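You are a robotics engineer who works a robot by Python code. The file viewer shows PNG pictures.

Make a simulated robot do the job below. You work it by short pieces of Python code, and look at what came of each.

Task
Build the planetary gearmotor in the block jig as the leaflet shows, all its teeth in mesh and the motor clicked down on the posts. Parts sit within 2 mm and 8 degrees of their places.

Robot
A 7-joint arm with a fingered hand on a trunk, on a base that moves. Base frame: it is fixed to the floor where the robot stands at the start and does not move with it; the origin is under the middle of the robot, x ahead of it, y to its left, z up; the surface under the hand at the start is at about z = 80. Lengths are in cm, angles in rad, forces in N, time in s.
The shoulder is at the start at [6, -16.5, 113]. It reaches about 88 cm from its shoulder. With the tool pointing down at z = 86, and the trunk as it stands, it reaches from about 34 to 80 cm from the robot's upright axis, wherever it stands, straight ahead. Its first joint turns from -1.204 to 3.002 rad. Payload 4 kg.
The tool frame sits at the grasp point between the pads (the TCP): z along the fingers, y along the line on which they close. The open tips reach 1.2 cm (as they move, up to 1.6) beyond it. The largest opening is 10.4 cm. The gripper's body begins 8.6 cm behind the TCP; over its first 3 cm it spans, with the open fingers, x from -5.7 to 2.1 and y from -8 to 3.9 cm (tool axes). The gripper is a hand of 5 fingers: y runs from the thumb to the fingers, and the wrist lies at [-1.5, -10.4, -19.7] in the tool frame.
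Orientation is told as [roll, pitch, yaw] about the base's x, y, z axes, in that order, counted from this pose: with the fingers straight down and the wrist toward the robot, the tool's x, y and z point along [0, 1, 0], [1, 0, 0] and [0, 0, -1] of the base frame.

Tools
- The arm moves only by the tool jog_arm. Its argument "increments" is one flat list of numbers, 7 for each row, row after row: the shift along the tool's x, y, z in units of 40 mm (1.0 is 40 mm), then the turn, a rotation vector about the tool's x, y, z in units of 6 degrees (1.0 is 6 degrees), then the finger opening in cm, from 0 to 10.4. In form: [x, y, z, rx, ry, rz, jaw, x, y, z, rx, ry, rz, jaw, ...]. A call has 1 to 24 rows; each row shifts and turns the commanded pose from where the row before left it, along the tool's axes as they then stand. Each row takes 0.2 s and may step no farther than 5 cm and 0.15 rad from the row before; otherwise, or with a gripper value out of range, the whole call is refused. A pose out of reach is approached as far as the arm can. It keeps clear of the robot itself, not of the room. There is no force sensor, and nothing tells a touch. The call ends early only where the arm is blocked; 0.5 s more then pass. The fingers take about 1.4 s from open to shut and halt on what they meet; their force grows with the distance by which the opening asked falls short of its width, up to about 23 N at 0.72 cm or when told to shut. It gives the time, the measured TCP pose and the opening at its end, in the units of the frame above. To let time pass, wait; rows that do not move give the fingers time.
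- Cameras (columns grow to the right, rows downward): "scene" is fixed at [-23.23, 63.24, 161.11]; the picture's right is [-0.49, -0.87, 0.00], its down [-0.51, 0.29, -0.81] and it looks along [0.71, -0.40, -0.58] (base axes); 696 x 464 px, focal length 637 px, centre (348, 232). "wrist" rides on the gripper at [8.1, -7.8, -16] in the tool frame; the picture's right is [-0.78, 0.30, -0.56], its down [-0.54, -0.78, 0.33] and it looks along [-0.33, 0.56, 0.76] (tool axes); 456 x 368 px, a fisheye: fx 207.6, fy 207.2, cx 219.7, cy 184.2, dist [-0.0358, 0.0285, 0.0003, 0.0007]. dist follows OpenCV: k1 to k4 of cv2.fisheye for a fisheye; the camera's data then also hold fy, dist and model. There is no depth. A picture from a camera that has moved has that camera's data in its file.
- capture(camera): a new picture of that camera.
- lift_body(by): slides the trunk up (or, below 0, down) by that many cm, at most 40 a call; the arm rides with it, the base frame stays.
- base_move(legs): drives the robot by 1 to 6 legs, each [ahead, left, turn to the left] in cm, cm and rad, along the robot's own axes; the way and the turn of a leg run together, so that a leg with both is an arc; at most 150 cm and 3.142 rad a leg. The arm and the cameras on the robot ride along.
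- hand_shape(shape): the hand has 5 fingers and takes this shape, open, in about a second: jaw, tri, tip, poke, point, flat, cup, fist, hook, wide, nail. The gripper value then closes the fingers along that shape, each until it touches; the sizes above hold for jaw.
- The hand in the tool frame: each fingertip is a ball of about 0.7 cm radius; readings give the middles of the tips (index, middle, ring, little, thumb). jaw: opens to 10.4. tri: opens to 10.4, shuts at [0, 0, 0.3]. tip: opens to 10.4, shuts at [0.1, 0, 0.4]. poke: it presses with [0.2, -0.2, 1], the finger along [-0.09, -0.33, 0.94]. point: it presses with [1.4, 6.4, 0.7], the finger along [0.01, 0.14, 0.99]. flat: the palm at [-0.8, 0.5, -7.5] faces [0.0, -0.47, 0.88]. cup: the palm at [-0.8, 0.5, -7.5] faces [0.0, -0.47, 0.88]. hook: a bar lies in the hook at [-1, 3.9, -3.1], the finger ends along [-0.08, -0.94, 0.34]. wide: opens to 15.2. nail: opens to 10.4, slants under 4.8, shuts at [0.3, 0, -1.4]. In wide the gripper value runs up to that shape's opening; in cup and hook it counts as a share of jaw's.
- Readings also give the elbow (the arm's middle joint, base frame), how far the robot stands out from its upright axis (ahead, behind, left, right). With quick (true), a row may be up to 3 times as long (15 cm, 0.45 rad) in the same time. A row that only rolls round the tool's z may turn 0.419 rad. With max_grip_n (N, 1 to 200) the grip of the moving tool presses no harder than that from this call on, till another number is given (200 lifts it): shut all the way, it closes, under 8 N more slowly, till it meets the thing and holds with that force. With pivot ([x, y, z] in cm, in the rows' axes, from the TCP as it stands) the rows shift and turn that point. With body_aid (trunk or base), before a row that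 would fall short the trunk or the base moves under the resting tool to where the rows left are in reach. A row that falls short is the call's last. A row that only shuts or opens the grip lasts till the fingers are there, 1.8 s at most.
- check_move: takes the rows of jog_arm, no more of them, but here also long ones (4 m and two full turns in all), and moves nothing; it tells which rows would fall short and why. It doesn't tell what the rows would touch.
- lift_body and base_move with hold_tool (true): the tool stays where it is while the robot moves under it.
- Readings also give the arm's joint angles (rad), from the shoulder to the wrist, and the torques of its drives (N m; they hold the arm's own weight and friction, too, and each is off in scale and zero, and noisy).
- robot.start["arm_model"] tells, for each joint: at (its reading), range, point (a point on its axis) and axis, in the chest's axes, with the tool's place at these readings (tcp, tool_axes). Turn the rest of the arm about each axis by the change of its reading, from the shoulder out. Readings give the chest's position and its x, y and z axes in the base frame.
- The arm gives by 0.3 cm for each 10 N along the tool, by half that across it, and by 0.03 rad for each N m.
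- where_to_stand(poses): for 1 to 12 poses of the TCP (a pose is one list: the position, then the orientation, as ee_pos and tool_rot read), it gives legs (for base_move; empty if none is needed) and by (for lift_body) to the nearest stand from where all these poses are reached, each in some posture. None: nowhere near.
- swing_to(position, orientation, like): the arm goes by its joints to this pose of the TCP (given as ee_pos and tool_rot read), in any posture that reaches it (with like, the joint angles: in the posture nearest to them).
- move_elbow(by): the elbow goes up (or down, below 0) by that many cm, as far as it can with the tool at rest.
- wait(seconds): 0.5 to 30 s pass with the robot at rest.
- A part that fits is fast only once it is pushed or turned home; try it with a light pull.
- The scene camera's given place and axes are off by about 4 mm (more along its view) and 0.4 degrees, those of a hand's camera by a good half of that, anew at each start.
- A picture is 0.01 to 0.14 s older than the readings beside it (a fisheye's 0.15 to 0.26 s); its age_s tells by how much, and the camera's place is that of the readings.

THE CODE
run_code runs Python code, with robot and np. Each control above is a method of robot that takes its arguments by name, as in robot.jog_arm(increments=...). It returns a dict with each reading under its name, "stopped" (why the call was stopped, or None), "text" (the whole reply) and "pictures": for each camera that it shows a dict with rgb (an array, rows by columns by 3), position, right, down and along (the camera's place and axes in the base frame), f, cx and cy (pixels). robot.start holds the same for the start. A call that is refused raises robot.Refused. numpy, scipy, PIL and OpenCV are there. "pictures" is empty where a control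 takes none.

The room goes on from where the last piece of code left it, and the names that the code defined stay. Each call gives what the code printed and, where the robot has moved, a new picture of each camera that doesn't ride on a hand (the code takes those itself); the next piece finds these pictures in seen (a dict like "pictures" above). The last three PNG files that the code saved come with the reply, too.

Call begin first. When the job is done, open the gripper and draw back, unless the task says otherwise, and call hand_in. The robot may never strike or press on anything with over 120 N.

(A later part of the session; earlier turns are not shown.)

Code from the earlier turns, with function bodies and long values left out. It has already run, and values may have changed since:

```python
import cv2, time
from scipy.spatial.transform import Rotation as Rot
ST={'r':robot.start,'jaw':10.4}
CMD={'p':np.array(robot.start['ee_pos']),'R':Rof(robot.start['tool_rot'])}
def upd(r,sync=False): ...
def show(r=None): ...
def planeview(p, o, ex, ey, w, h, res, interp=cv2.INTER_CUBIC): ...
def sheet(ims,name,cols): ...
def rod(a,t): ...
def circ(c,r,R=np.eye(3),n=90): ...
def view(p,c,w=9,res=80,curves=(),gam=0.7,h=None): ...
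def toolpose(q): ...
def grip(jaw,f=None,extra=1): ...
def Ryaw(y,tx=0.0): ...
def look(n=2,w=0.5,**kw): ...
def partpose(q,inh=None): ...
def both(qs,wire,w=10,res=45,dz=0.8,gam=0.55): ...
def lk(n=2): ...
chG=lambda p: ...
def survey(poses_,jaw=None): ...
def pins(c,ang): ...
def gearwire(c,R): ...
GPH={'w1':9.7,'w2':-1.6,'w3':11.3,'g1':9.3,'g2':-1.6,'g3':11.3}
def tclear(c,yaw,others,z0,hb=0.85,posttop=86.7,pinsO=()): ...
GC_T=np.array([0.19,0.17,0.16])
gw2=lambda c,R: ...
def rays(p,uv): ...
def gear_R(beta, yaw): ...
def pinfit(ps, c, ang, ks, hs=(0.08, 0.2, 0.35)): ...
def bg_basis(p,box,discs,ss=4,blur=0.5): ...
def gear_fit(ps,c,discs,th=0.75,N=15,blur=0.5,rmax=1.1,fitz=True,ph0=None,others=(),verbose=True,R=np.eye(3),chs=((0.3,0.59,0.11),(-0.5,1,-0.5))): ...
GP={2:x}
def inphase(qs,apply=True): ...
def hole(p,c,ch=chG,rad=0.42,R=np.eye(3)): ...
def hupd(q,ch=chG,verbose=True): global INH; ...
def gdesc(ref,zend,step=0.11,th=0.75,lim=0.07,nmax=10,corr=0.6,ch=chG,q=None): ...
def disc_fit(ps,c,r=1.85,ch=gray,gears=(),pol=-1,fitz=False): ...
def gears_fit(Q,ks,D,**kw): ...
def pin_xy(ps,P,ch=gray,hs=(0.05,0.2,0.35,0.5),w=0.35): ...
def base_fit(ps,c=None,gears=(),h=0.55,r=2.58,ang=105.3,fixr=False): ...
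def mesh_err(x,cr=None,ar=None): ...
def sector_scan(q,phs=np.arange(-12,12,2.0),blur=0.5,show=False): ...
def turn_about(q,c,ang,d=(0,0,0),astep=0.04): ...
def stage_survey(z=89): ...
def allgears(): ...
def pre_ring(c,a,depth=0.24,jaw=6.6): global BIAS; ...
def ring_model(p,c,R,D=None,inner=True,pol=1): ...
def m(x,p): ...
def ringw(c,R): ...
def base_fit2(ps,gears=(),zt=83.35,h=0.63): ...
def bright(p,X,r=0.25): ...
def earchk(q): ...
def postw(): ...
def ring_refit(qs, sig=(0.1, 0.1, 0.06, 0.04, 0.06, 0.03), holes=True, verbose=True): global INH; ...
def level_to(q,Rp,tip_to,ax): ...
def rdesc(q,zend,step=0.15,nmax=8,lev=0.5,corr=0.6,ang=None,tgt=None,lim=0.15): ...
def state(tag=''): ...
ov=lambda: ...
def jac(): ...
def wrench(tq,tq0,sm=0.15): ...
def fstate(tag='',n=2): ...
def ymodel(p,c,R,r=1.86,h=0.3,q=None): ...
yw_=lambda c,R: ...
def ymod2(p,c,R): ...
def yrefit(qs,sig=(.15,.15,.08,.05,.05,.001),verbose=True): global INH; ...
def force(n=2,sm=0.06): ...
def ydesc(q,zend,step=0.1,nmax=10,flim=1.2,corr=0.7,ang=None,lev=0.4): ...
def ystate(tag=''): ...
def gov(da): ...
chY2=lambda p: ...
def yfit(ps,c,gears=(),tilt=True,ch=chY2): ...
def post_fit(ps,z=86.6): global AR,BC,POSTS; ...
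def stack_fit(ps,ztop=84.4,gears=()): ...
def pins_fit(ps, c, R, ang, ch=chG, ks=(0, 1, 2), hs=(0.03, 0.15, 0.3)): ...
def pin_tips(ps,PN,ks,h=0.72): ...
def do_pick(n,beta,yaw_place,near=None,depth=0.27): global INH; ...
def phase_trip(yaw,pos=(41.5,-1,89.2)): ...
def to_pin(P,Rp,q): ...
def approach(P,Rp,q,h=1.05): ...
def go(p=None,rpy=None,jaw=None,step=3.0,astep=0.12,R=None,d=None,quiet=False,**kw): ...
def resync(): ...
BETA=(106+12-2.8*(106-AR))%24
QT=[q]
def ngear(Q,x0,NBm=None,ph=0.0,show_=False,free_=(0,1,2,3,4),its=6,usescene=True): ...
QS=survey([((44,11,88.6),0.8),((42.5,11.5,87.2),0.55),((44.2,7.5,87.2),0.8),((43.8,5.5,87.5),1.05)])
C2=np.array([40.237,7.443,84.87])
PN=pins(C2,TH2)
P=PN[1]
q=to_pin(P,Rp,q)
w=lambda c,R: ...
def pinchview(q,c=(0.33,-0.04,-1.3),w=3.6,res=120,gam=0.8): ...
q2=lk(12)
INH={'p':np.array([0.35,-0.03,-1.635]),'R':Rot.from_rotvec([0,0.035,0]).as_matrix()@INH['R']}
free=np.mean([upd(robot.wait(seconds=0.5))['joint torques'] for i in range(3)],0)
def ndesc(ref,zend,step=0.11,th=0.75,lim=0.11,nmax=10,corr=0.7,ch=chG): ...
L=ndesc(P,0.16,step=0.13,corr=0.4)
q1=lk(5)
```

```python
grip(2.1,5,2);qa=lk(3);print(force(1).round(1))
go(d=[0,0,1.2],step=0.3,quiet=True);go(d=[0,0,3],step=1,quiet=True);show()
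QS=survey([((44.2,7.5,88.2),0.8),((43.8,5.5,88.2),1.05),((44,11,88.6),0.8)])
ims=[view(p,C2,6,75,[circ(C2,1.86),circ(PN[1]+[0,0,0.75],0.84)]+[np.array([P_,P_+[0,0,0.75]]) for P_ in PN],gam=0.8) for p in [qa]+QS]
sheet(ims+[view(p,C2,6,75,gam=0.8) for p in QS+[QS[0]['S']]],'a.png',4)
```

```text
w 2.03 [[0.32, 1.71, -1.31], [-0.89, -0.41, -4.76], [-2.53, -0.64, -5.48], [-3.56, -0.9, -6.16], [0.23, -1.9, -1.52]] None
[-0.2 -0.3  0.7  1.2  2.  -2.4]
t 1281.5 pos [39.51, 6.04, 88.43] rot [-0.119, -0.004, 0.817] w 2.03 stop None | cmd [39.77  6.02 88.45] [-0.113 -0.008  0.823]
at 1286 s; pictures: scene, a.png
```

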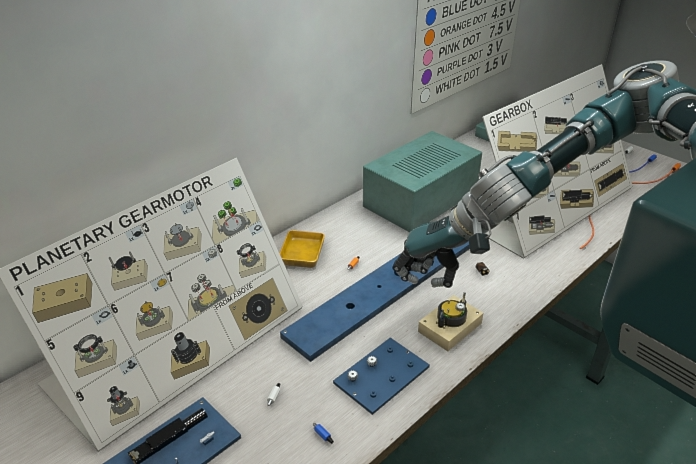

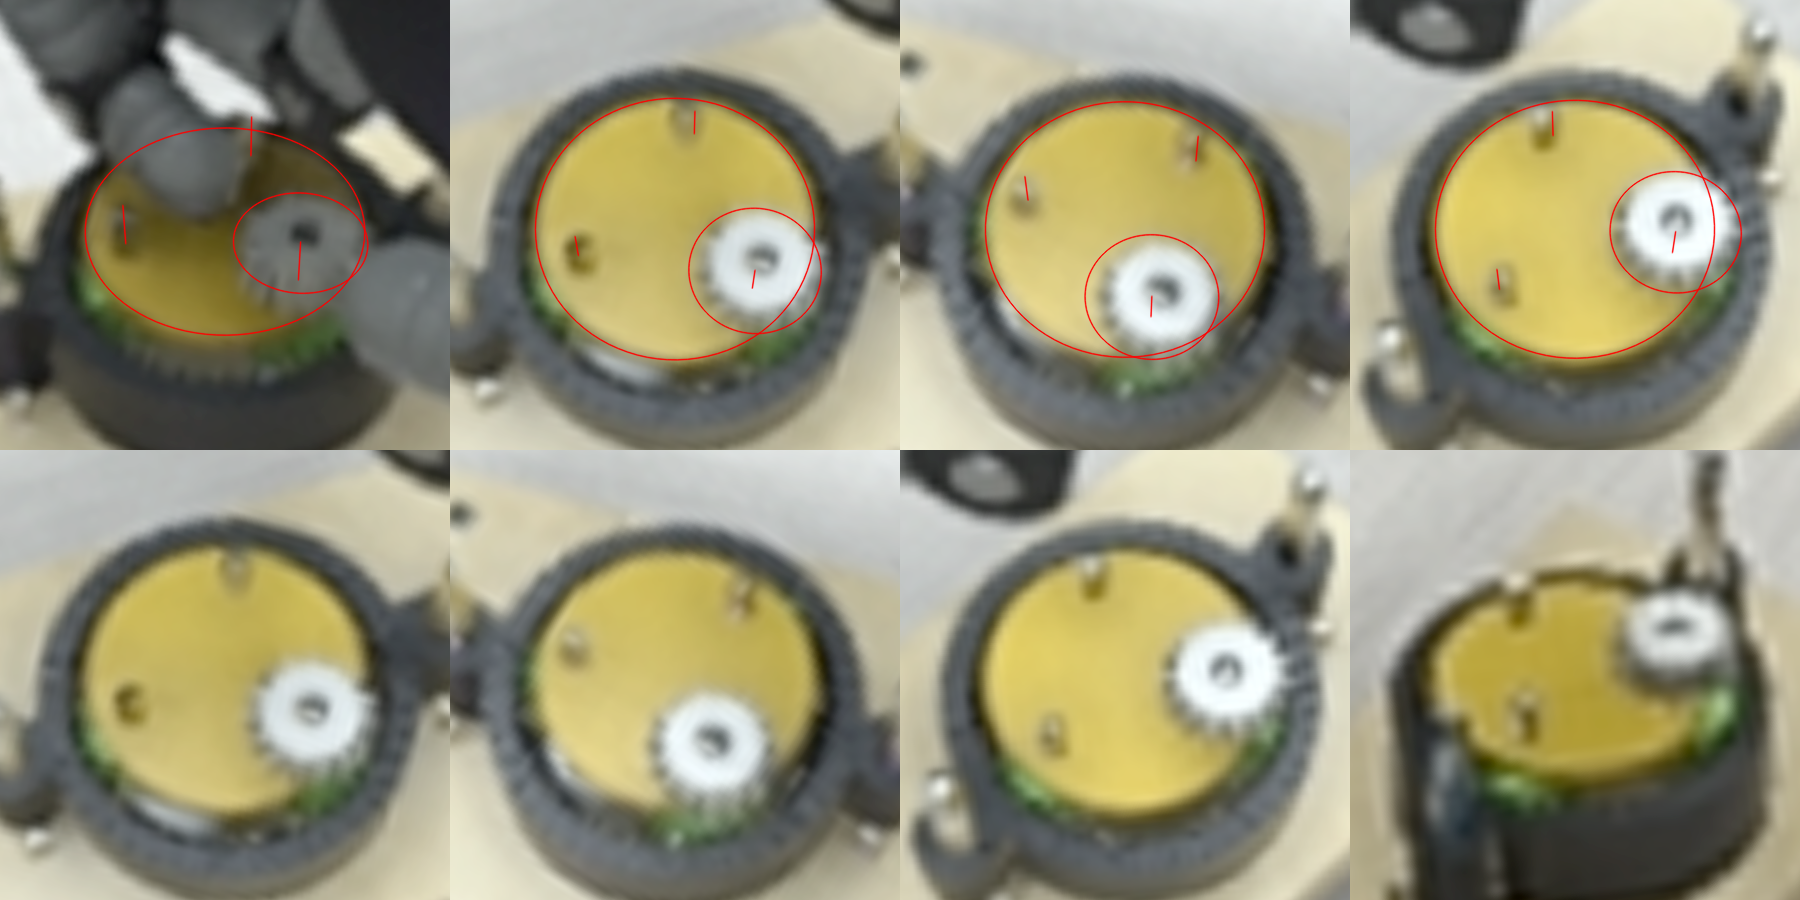

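```python
GPG=dict(GP);GP={}
g=PN[1]+[0.12,-0.1,0.75]
x=yfit(QS,C2,gears=[g]);C2=np.r_[x[:2],84.87]
o=pin_tips(QS,pins(C2,111),[0,2],h=0.65)
GP[1]=np.r_[g,BETA];D2=[(C2,1.86),(C2-[0,0,0.3],2.2)]
gears_fit(QS,[1],D2,chs=((0.3,0.59,0.11),(0.5,0.5,-1)))
print(mesh_err(GP[1]))
print([hole(p,GP[1][:3])[0].round(3) for p in QS+[QS[0]['S']]])
```

```text
fit n 169 med 0.082 x [40.263, 7.427, 84.861, 0.016, 0.047, 1.881] sd [0.008, 0.005, 0.02, 0.009, 0.009, 0.005]
pin 0 [39.819  8.766 84.87 ] spread [0.083 0.063] r 1.41 ang 108.3
pin 2 [41.565  7.251 84.87 ] spread [0.041 0.007] r 1.314 ang 112.3
  centre [39.427  6.378 85.578] phase 17.4 per view [17.4 18.2 17. ] [0.08 0.05 0.12] cost [0.95 0.94 0.93]
1 r 1.341 ang 111.4 z 0.708
(np.float64(0.124), np.float64(1.283))
[array([39.476,  6.35 , 85.578]), array([39.48 ,  6.376, 85.578]), array([39.482,  6.357, 85.578]), array([39.491,  6.329, 85.578])]
at 1286 s; pictures: none, as the robot has not moved
```

```python
go([42,15,91],R=Ryaw(0.3),quiet=True)
upd(robot.hand_shape(shape='tri'));q=resync();show();grip(2.5,5,1);show()
TH2=110.7;PN=pins(C2,TH2);print(PN)
for yw in np.arange(-0.1,0.7,0.1): print('P0',round(yw,2),np.round(tclear(PN[0],yw,[PN[1]],84.87,pinsO=[PN[2]]),2))
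for yw in np.arange(0.7,1.6,0.1): print('P2',round(yw,2),np.round(tclear(PN[2],yw,[PN[1],PN[0]],84.87),2))
print(GPH)
```

```text
t 1288.9 pos [41.96, 15.04, 90.81] rot [-0.005, 0.002, 0.293] w 10.3 stop None | cmd [41.96 14.99 90.82] [0.  0.  0.3]
w 2.49 [[0.86, 1.91, 0.39], [-0.84, 1.88, 0.4], [-2.47, -0.65, -5.62], [-3.64, -0.82, -6.19], [0.03, -2.01, 0.36]] None
t 1291.1 pos [41.92, 15.09, 90.86] rot [-0.005, 0.002, 0.293] w 2.49 stop None | cmd [41.96 14.99 90.82] [0.  0.  0.3]
[array([39.78588516,  8.68996768, 84.87      ]), array([39.40801202,  6.38243395, 84.87      ]), array([41.59533142,  7.20895308, 84.87      ])]
P0 -0.1 [ 0.87  0.42 -0.08]
P0 0.0 [ 0.82  0.55 -0.03]
P0 0.1 [0.69 0.68 0.07]
P0 0.2 [0.56 0.7  0.2 ]
P0 0.3 [0.43 0.56 0.35]
P0 0.4 [0.3  0.42 0.46]
P0 0.5 [0.17 0.28 0.56]
P0 0.6 [0.04 0.14 0.67]
P2 0.7 [ 0.75 -0.62  9.  ]
P2 0.8 [ 0.51 -0.52  9.  ]
P2 0.9 [ 0.27 -0.35  9.  ]
P2 1.0 [ 0.04 -0.17  9.  ]
P2 1.1 [-0.19  0.02  9.  ]
P2 1.2 [-0.39 -0.05  9.  ]
P2 1.3 [-0.53 -0.16  9.  ]
P2 1.4 [-0.56 -0.26  9.  ]
P2 1.5 [-0.46 -0.38  9.  ]
{'w1': np.float64(9.764707238083874), 'w2': np.float64(-1.6751661517137182), 'w3': np.float64(11.600747493767408), 'g1': np.float64(9.047446053173477), 'g2': np.float64(-1.8544820370531783), 'g3': np.float64(11.335880766606813), 'g1_': np.float64(9.047446053173477), 'g2_': np.float64(-1.8544820370531783), 'g3_': np.float64(11.335880766606813)}
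at 1291 s; pictures: scene
```

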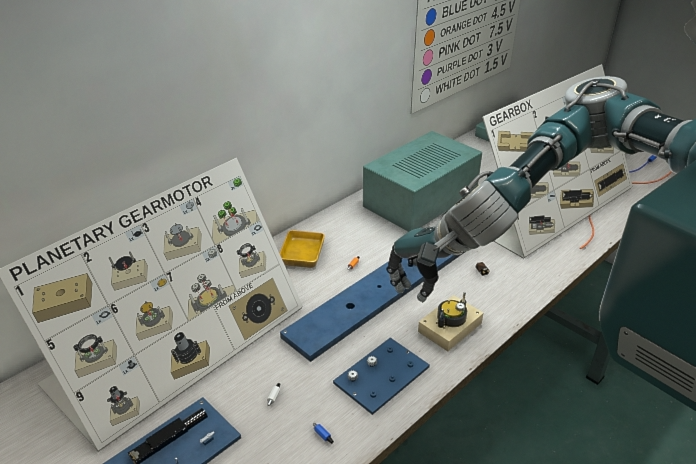

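```python
for th in (106,101,96):
    Pn=pins(C2,th)
    print(th,'P0',[(round(yw,2),np.round(tclear(Pn[0],yw,[Pn[1]],84.87,pinsO=[Pn[2]]),2).tolist()) for yw in (0.1,0.2,0.3)])
    print(th,'P2',[(round(yw,2),np.round(tclear(Pn[2],yw,[Pn[1],Pn[0]],84.87),2).tolist()[:2]) for yw in (0.85,0.9,0.95,1.0,1.05)])
print(GC_T)
BETA2=17.4-10.6
q0,q1=do_pick('w2',BETA2,0.22,depth=0.35)
sheet(both([q0,q1],gearwire,w=5,res=90,dz=-0.3)+both([q0,q1],None,w=5,res=90,dz=-0.3),'a.png',4)
```

```text
106 P0 [(0.1, [0.77, 0.73, 0.18]), (0.2, [0.64, 0.59, 0.32]), (0.3, [0.51, 0.45, 0.45])]
106 P2 [(0.85, [0.34, -0.29]), (0.9, [0.22, -0.2]), (0.95, [0.1, -0.11]), (1.0, [-0.02, -0.01]), (1.05, [-0.14, 0.02])]
101 P0 [(0.1, [0.86, 0.61, 0.3]), (0.2, [0.73, 0.46, 0.43]), (0.3, [0.6, 0.32, 0.53])]
101 P2 [(0.85, [0.29, -0.13]), (0.9, [0.18, -0.04]), (0.95, [0.06, 0.04]), (1.0, [-0.06, -0.02]), (1.05, [-0.18, -0.08])]
96 P0 [(0.1, [0.91, 0.48, 0.42]), (0.2, [0.84, 0.34, 0.52]), (0.3, [0.71, 0.2, 0.62])]
96 P2 [(0.85, [0.26, 0.03]), (0.9, [0.15, -0.0]), (0.95, [0.04, -0.06]), (1.0, [-0.08, -0.12]), (1.05, [-0.2, -0.17])]
[0.19 0.17 0.16]
pick yaw 0.072
  err [-0.012 -0.005  0.023] [ 0.0004  0.006  -0.005 ]
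w 1.8 [[0.94, 1.62, 0.37], [-0.88, 1.6, 0.44], [-2.5, -0.61, -5.6], [-3.64, -0.82, -6.19], [0.02, -1.52, 0.2]] None
w 0.73 [[0.87, 1.12, 0.54], [-0.83, 1.21, 0.48], [-2.47, -0.74, -6.21], [-3.63, -0.81, -6.83], [0.0, -1.34, 0.26]] None
  inh [ 0.14   0.196 -0.204] 32.3 2.3
  inh [ 0.15   0.196 -0.204] 46.6 3.0
0.73 [[0.87, 1.12, 0.54], [-0.83, 1.21, 0.48], [-2.48, -0.67, -6.32], [-3.76, -0.59, -6.79], [0.0, -1.34, 0.26]]
  in-hand phase [5.3 6.9] [0.061 0.044] -> 6.0
at 1303 s; pictures: scene, a.png
```

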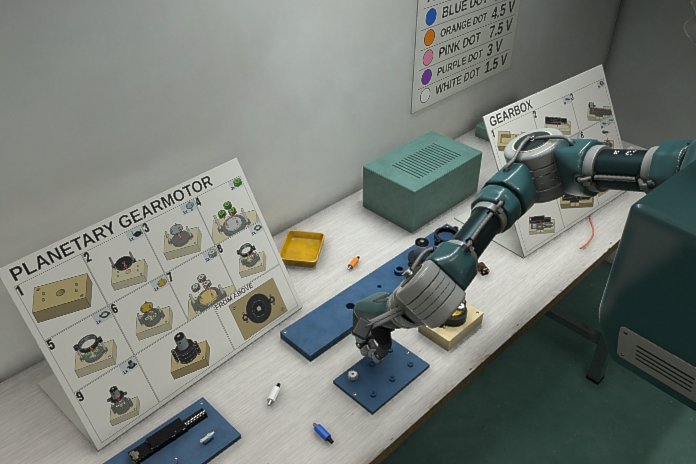

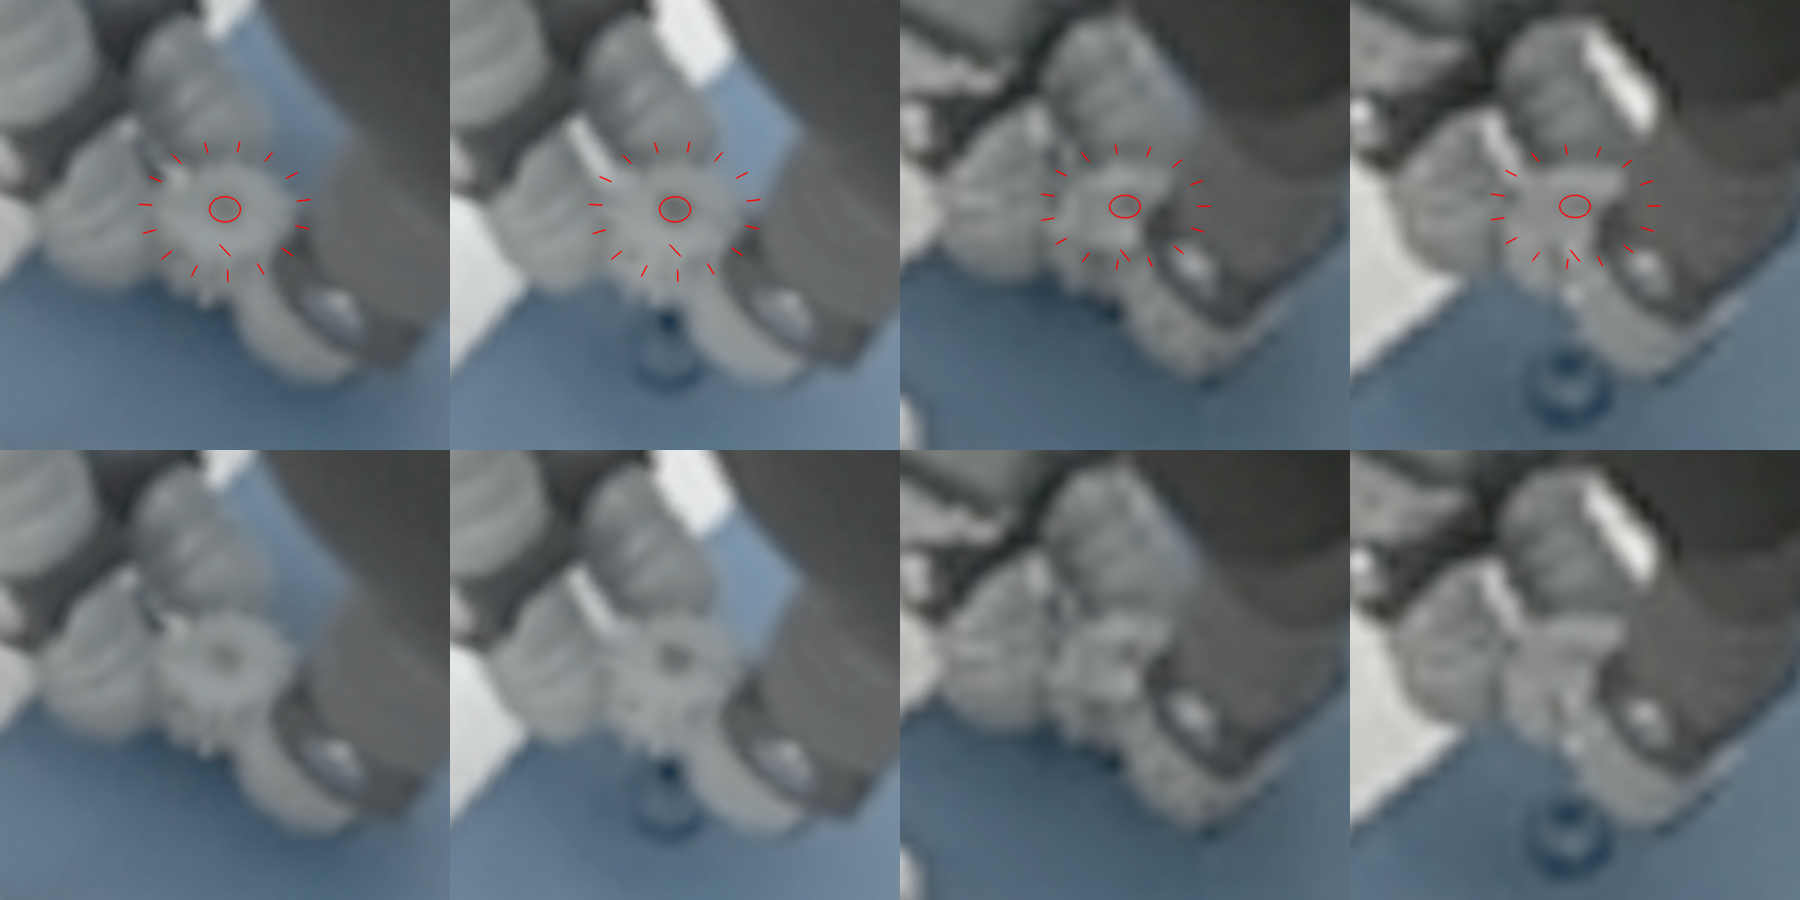

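```python
show()
qa,qb=phase_trip(0.25);show()
Rp=gear_R(BETA2,0.2)
sheet([view(p,partpose(p)[0]-[0,0,0.3],4,110,gearwire(*partpose(p)),gam=0.8) for p in (qa,qb)]+[view(p,partpose(p)[0]-[0,0,0.3],4,110,gam=0.8) for p in (qa,qb)],'a.png',4)
```

```text
t 1303.1 pos [38.7, 24.45, 83.84] rot [0.0, -0.006, 0.077] w 0.73 stop None | cmd [38.74 24.4  83.92] [ 0.006 -0.007  0.084]
  inh [ 0.111  0.185 -0.204] 96.1 3.0
  inh [ 0.054  0.141 -0.204] 101.7 4.0
  in-hand phase [3.  5.7] [0.062 0.092] -> 4.6
t 1310.2 pos [41.41, -2.02, 89.42] rot [-0.003, 0.002, 0.241] w 0.79 stop None | cmd [41.5 -2.  89.2] [0.   0.   0.25]
hand yaw 0.144
at 1310 s; pictures: scene, a.png
```

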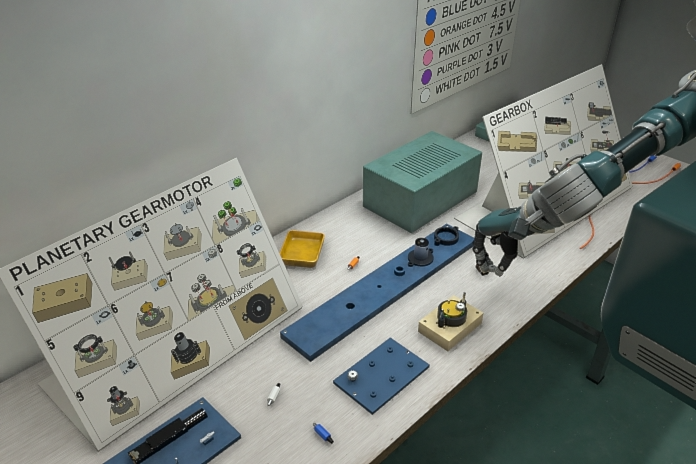

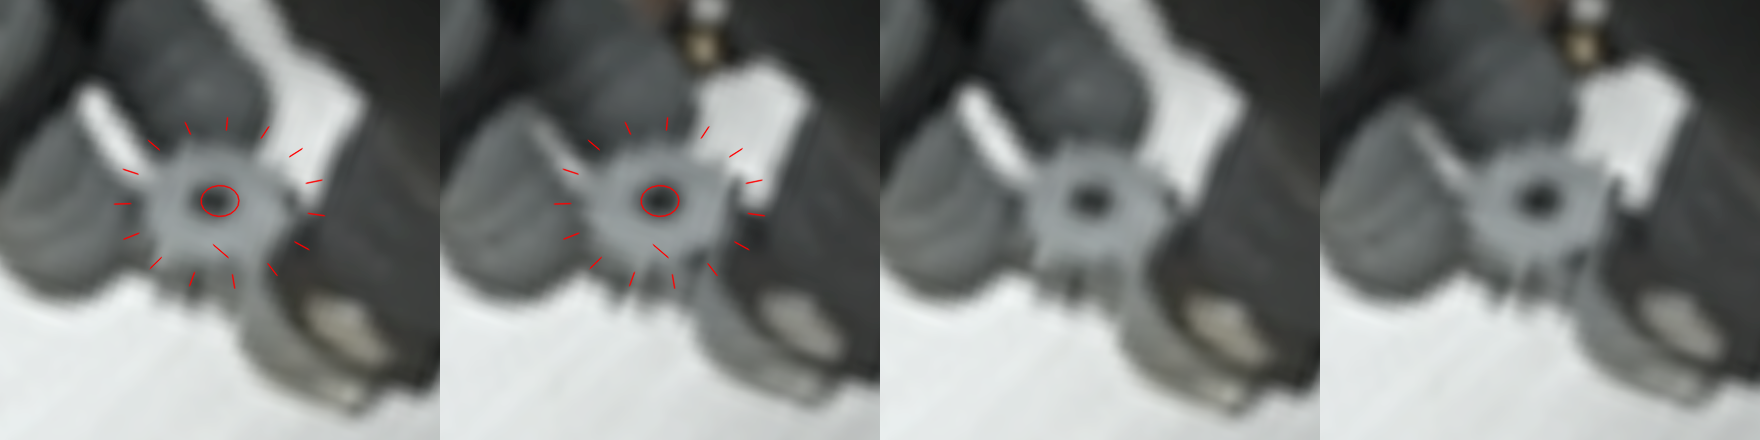

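```python
print(qa['ft'],qb['ft'])
go([44,-2.8,86],step=1.5,quiet=True);go([44.5,-2.8,82.2],step=1.2,quiet=True);qc=lk(4);hupd(qc);show();print(qc['ft'])
sheet([pinchview(p,(0.1,0.17,0.15)) for p in (q0,q1,qa,qb,qc)],'a.png',3)
sheet(both([qa,qb,qc],None,w=4,res=80,dz=-0.3),'b.png',3)
```

```text
[[0.98, 1.0, 0.38], [-0.87, 1.07, 0.4], [-2.55, -0.43, -6.4], [-3.76, -0.59, -6.79], [0.0, -1.34, 0.26]] [[0.98, 1.0, 0.38], [-0.71, 1.17, 0.45], [-2.55, -0.43, -6.4], [-3.76, -0.59, -6.79], [-0.22, -1.26, 0.29]]
  inh [ 0.132  0.151 -0.204] 90.5 2.6
t 1313.9 pos [44.31, -2.77, 82.47] rot [-0.003, 0.002, 0.241] w 0.82 stop None | cmd [44.5 -2.8 82.2] [0.   0.   0.25]
[[0.98, 1.0, 0.38], [-0.8, 1.1, 0.4], [-2.55, -0.43, -6.4], [-3.76, -0.59, -6.79], [0.01, -1.31, 0.32]]
at 1314 s; pictures: scene, a.png, b.png
```

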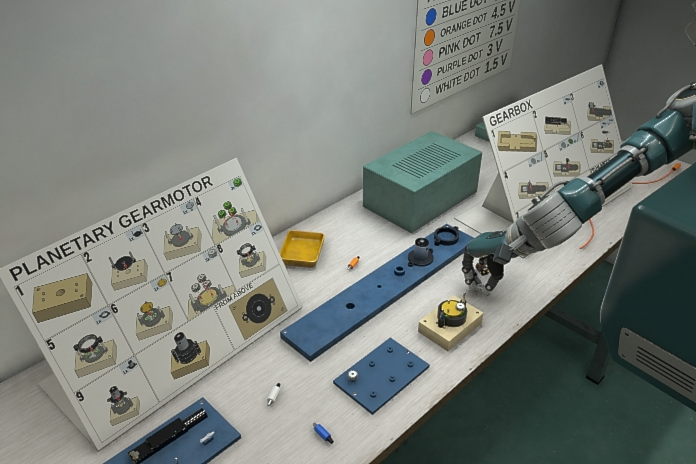

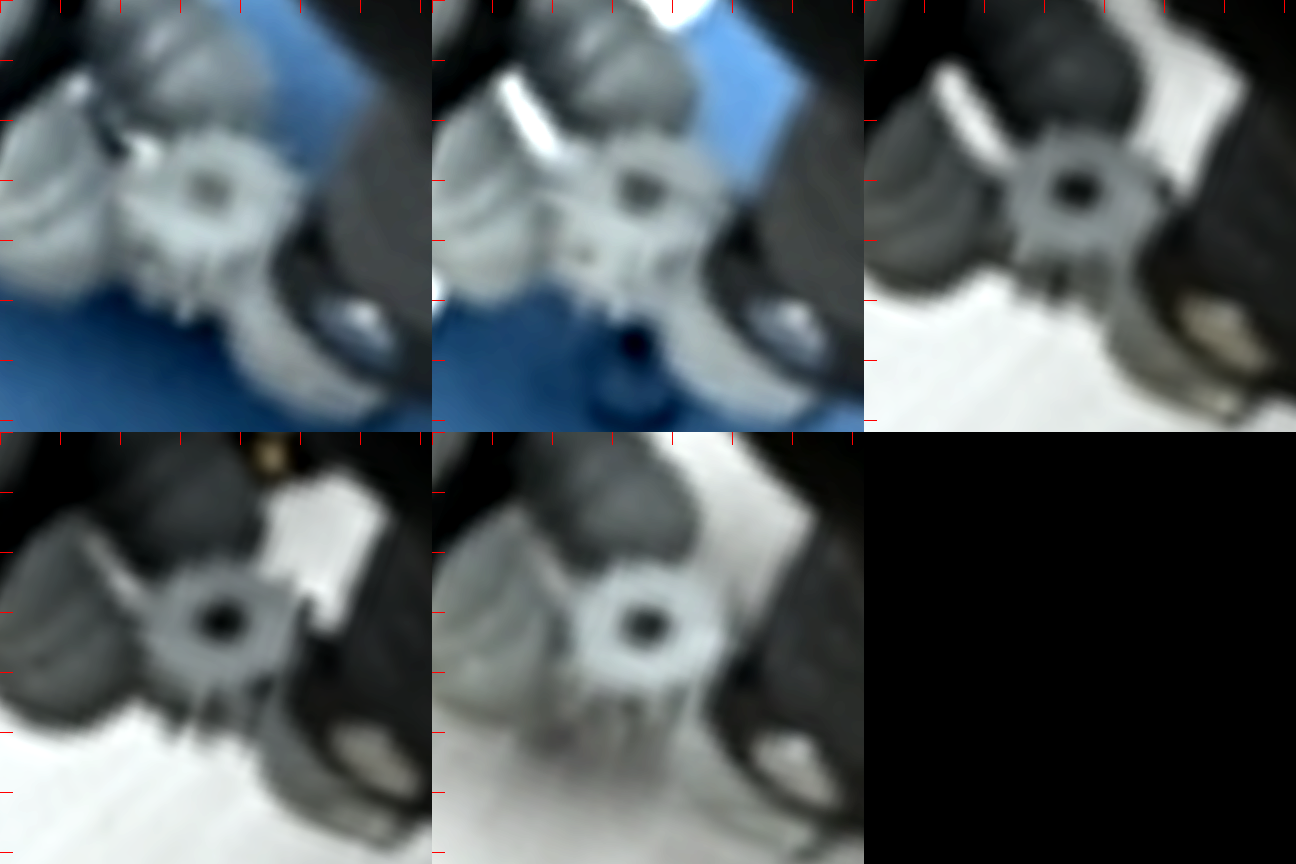

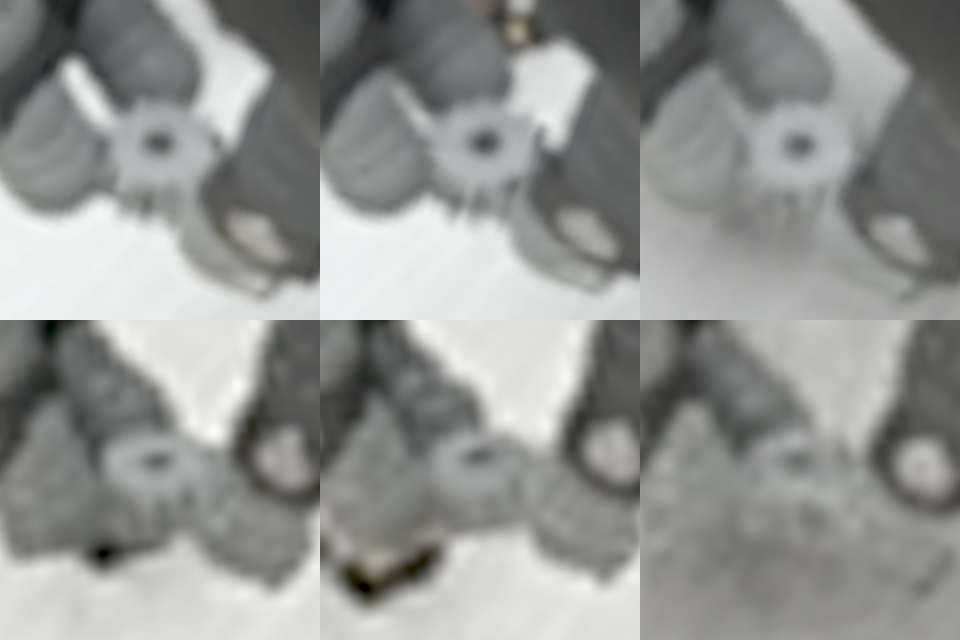

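```python
Ls=[]
for d in [(0,0,0.8),(0,0,0.8),(0,0.5,0.8),(0,0.5,0.0),(0,0,0.5),(0,0,0.5)]:
    go(d=d,step=0.8,quiet=True);p=lk(5);hupd(p);print(ST['r']['width'],np.array(p['ft'])[[0,1,4]].tolist());Ls.append(p)
inphase(Ls,False)
sheet([pinchview(p,(0.1,0.17,0.15)) for p in Ls],'a.png',3)
```

```text
inh [ 0.132  0.153 -0.204] 88.4 2.6
0.82 [[0.98, 1.0, 0.38], [-0.8, 1.1, 0.4], [0.01, -1.31, 0.32]]
  inh [ 0.132  0.152 -0.204] 86.1 2.5
0.82 [[0.98, 1.0, 0.38], [-0.8, 1.1, 0.4], [0.01, -1.31, 0.32]]
  inh [ 0.089  0.188 -0.204] 93.8 3.5
0.77 [[0.98, 1.0, 0.38], [-0.92, 1.16, 0.53], [0.01, -1.31, 0.32]]
  inh [ 0.077  0.187 -0.204] 82.9 3.5
0.77 [[0.98, 1.0, 0.38], [-0.92, 1.16, 0.53], [0.01, -1.31, 0.32]]
  inh [ 0.117  0.219 -0.204] 85.0 3.1
0.74 [[0.98, 1.0, 0.38], [-0.92, 1.1, 0.39], [0.01, -1.31, 0.32]]
  inh [ 0.115  0.224 -0.204] 86.2 3.2
0.74 [[0.98, 1.0, 0.38], [-0.92, 1.1, 0.39], [0.01, -1.31, 0.32]]
  in-hand phase [ 1.5  1.4 -1.6  0.5  2.3  2.5] [0.053 0.061 0.045 0.042 0.073 0.089] -> 1.4
at 1321 s; pictures: scene, a.png
```

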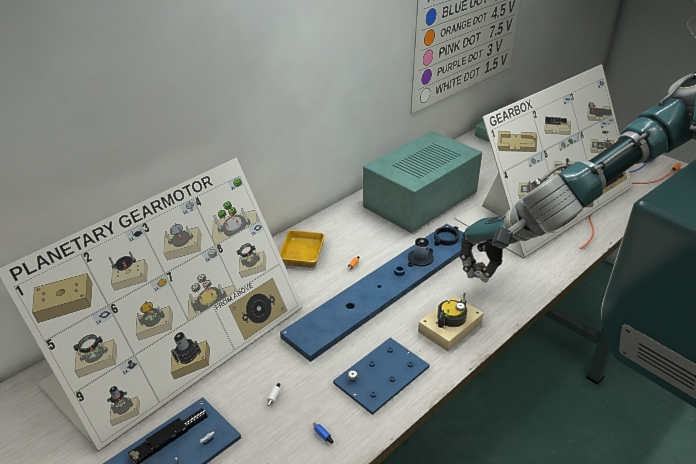

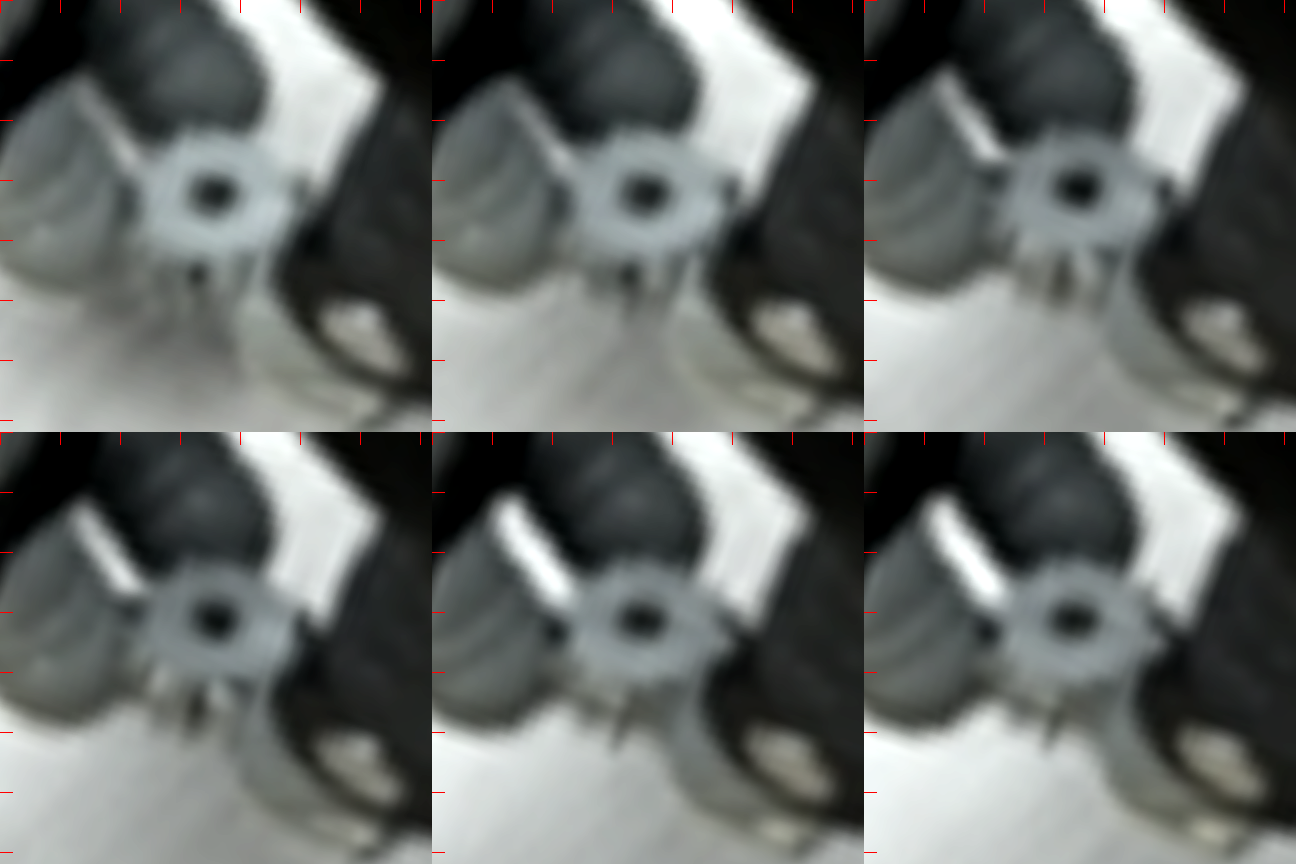

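```python
INH['R']=INH['R']@rod([0,0,1],np.radians(1.4))
Rpf=gear_R(BETA2,0.15);Rp=rod([0,0,1],np.radians(10))@Rpf
go(d=[0,0,3.3],step=1,quiet=True);show()
QS=survey([((43.2,5.5,89.0),0.3),((43.6,8.5,88.8),0.3)])
x=yfit(QS,C2,gears=[GP[1]]);o=pin_tips(QS,PN,[0,2],h=0.65)
sheet([view(p,C2,6,75,[circ(C2,1.86),circ(GP[1][:3],0.84)]+[np.array([P_,P_+[0,0,0.75]]) for P_ in PN],gam=0.8) for p in QS]+[view(p,C2,6,75,gam=0.8) for p in QS],'a.png',4)
```

```text
hand yaw 0.12
t 1321.9 pos [44.37, -1.6, 89.06] rot [-0.003, 0.002, 0.241] w 0.74 stop None | cmd [44.5 -1.8 88.9] [0.   0.   0.25]
fit n 108 med 0.081 x [40.246, 7.459, 84.942, 0.031, 0.039, 1.88] sd [0.021, 0.017, 0.062, 0.01, 0.014, 0.009]
pin 0 [39.804  8.722 84.87 ] spread [0.01  0.019] r 1.374 ang 109.5
pin 2 [41.674  7.345 84.87 ] spread [0.045 0.034] r 1.414 ang 116.7
at 1325 s; pictures: scene, a.png
```

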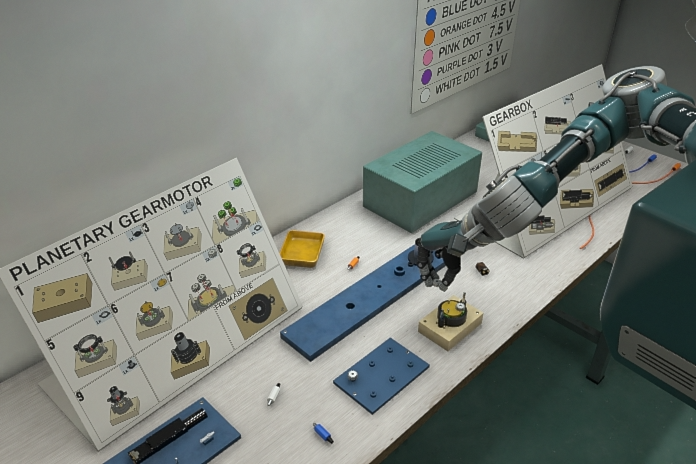

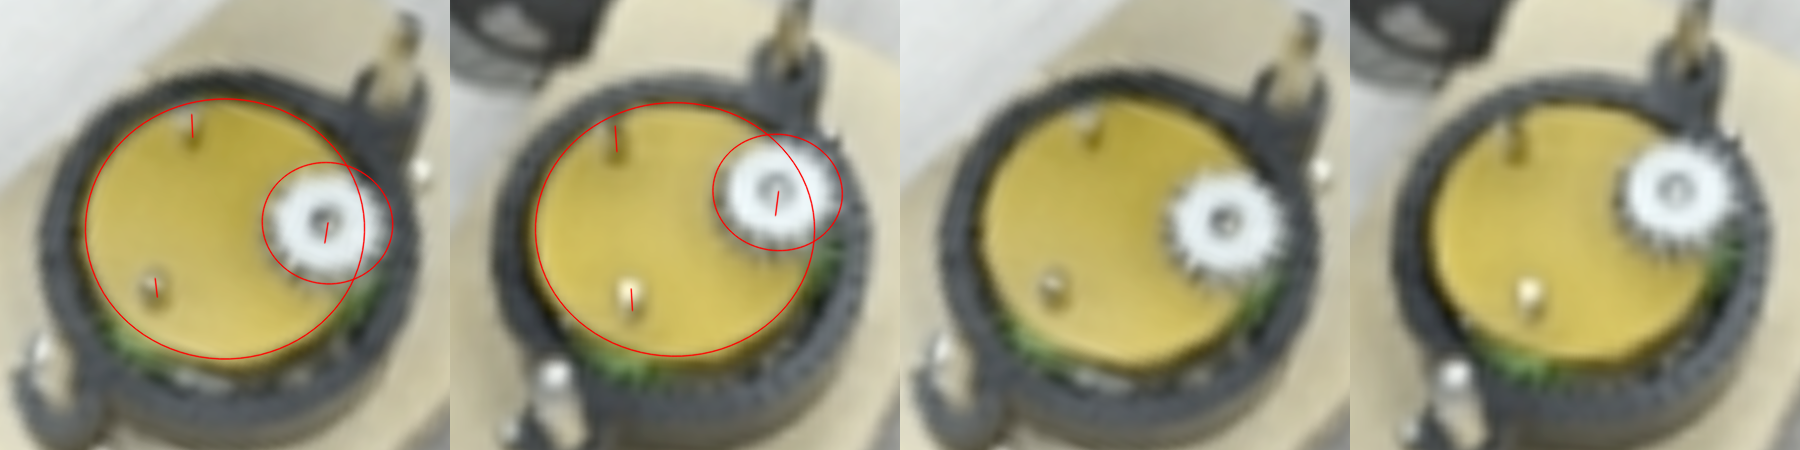

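```python
P=np.array([39.795,8.705,84.87])
q=look(2);q=to_pin(P,Rp,q);show()
q1=approach(P,Rp,q,h=1.1);show()
w=lambda c,R:gw2(c,R)+[(np.array([P,P+[0,0,0.75]]),(255,255,0))]
sheet(both([q1],w,w=7,res=70,dz=-0.6)+both([q1],None,w=7,res=70,dz=-0.6),'a.png',4)
sheet([pinchview(p,(0.1,0.17,0.15)) for p in (q0,q,q1)],'b.png',3)
```

```text
err [-0.014  0.075 -0.21 ] [ 0.008 -0.004  0.004]
  err [ 0.02  -0.075  0.037] [-0.007  0.002 -0.004]
  inh [ 0.124  0.191 -0.204] 68.5 2.8
t 1328.6 pos [39.47, 8.54, 88.43] rot [0.006, -0.011, 0.301] w 0.68 stop None | cmd [39.73  8.54 88.28] [ 0.007 -0.018  0.307]
  inh [ 0.14   0.202 -0.204] 76.6 3.6
  tip [0.042 0.024 2.181] [11.61, 1.58, 4.45, 2.46, -0.86, -0.21, 0.13]
  inh [ 0.071  0.228 -0.204] 69.6 3.1
  tip [ 0.045 -0.064  1.469] [11.21, 1.78, 4.82, 2.49, -0.84, -0.23, 0.12]
  err [-0.051  0.064 -0.369] [-0.007  0.001 -0.004]
  err [-0.023 -0.026  0.019] [-0.009  0.002 -0.004]
  inh [ 0.078  0.232 -0.204] 64.1 2.9
tip [0.03  0.029 1.085] tilt [-0.002 -0.009] phase 17.0 0.82 [11.07, 1.53, 4.7, 2.6, -0.85, -0.21, 0.11]
t 1333.4 pos [39.58, 8.56, 86.58] rot [0.006, -0.011, 0.301] w 0.82 stop None | cmd [39.69  8.52 86.41] [ 0.007 -0.018  0.307]
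at 1333 s; pictures: scene, a.png, b.png
```

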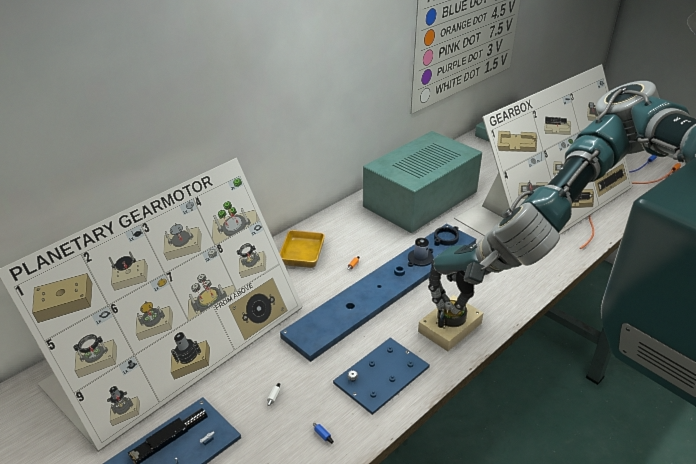

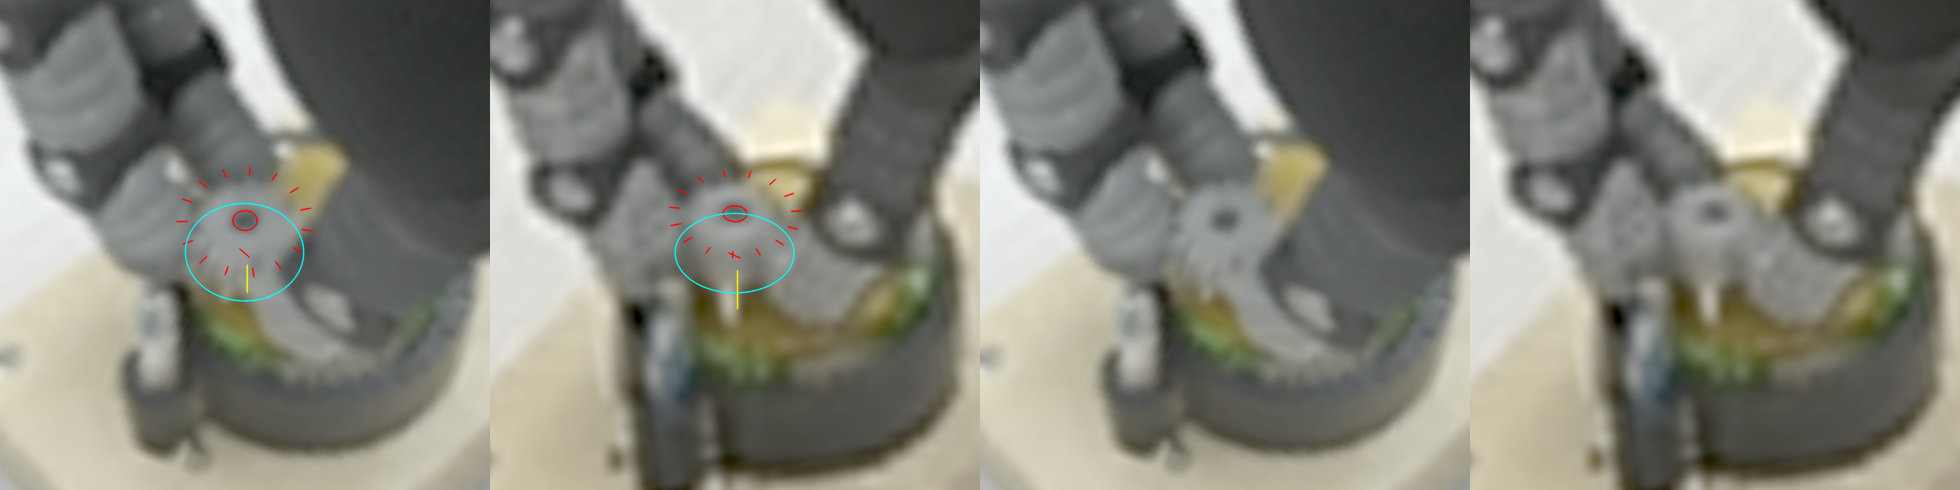

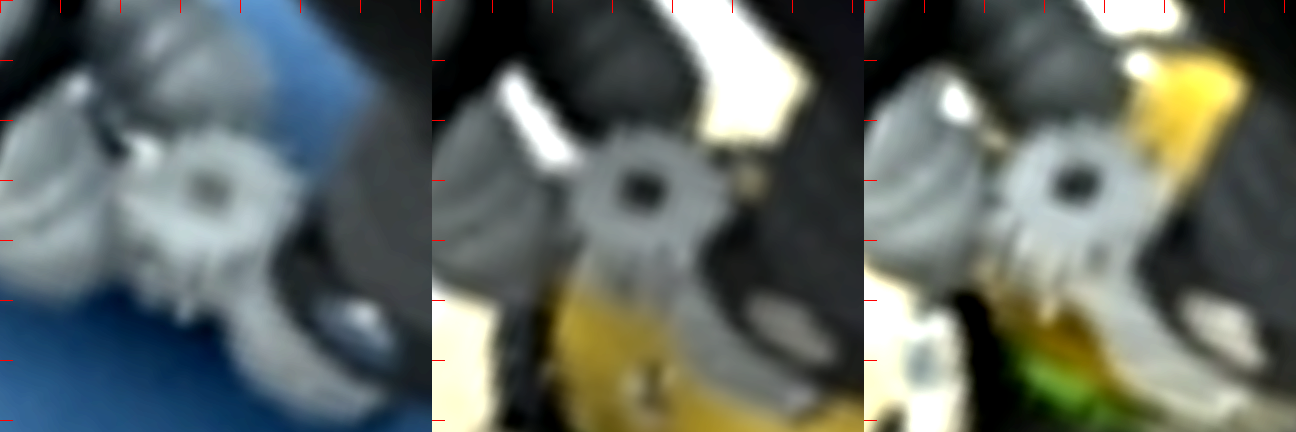

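```python
free=np.mean([upd(robot.wait(seconds=0.5))['joint torques'] for i in range(3)],0)
L=gdesc(P,0.52,lim=0.1)
print([wrench(ST['r']['joint torques'],free,0.06)[:3].round(1)],ST['r']['width'])
q1=lk(5)
sheet([pinchview(p,(0.1,0.17,0.15)) for p in L],'b.png',4)
sheet(both([q1],w,w=7,res=70,dz=-0.6)+both([q1],None,w=7,res=70,dz=-0.6),'a.png',4)
```

```text
tip [0.019 0.064 1.085] slip [ 0.038 -0.002] 64 cmdz -0.08 [10.73, 1.13, 4.59, 2.9, -0.81, -0.24, 0.17]
tip [0.043 0.035 1.044] slip [ 0.038 -0.004] 61 cmdz -0.15 [10.7, 1.49, 4.59, 2.56, -0.83, -0.25, 0.11]
tip [0.073 0.008 0.904] slip [ 0.039 -0.002] 59 cmdz -0.12 [11.29, 1.28, 4.61, 2.6, -0.85, -0.2, 0.13]
tip [-0.044 -0.067  0.873] slip [ 0.035 -0.006] 65 cmdz -0.09 [11.08, 1.54, 4.82, 2.92, -0.8, -0.24, 0.08]
tip [0.03  0.011 0.939] slip [ 0.037 -0.002] 59 cmdz -0.16 [11.21, 1.51, 4.6, 2.41, -0.88, -0.26, 0.13]
tip [-0.038  0.033  0.833] slip [ 0.032 -0.009] 64 cmdz -0.16 [10.86, 1.43, 4.75, 2.64, -0.85, -0.18, 0.1]
tip [-0.057 -0.086  0.678] slip [ 0.032 -0.003] 62 cmdz -0.12 [10.6, 1.12, 4.59, 2.6, -0.84, -0.23, 0.14]
tip [0.034 0.007 0.627] slip [ 0.038 -0.006] 68 cmdz -0.18 [10.91, 1.34, 4.53, 2.89, -0.84, -0.24, 0.1]
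tip [ 0.059 -0.016  0.483] slip [ 0.04  -0.005] 72 cmdz -0.14 [11.06, 1.79, 4.4, 2.72, -0.82, -0.25, 0.12]
[array([-0.1,  0.2,  0.3])] 0.82
at 1343 s; pictures: scene, b.png, a.png
```

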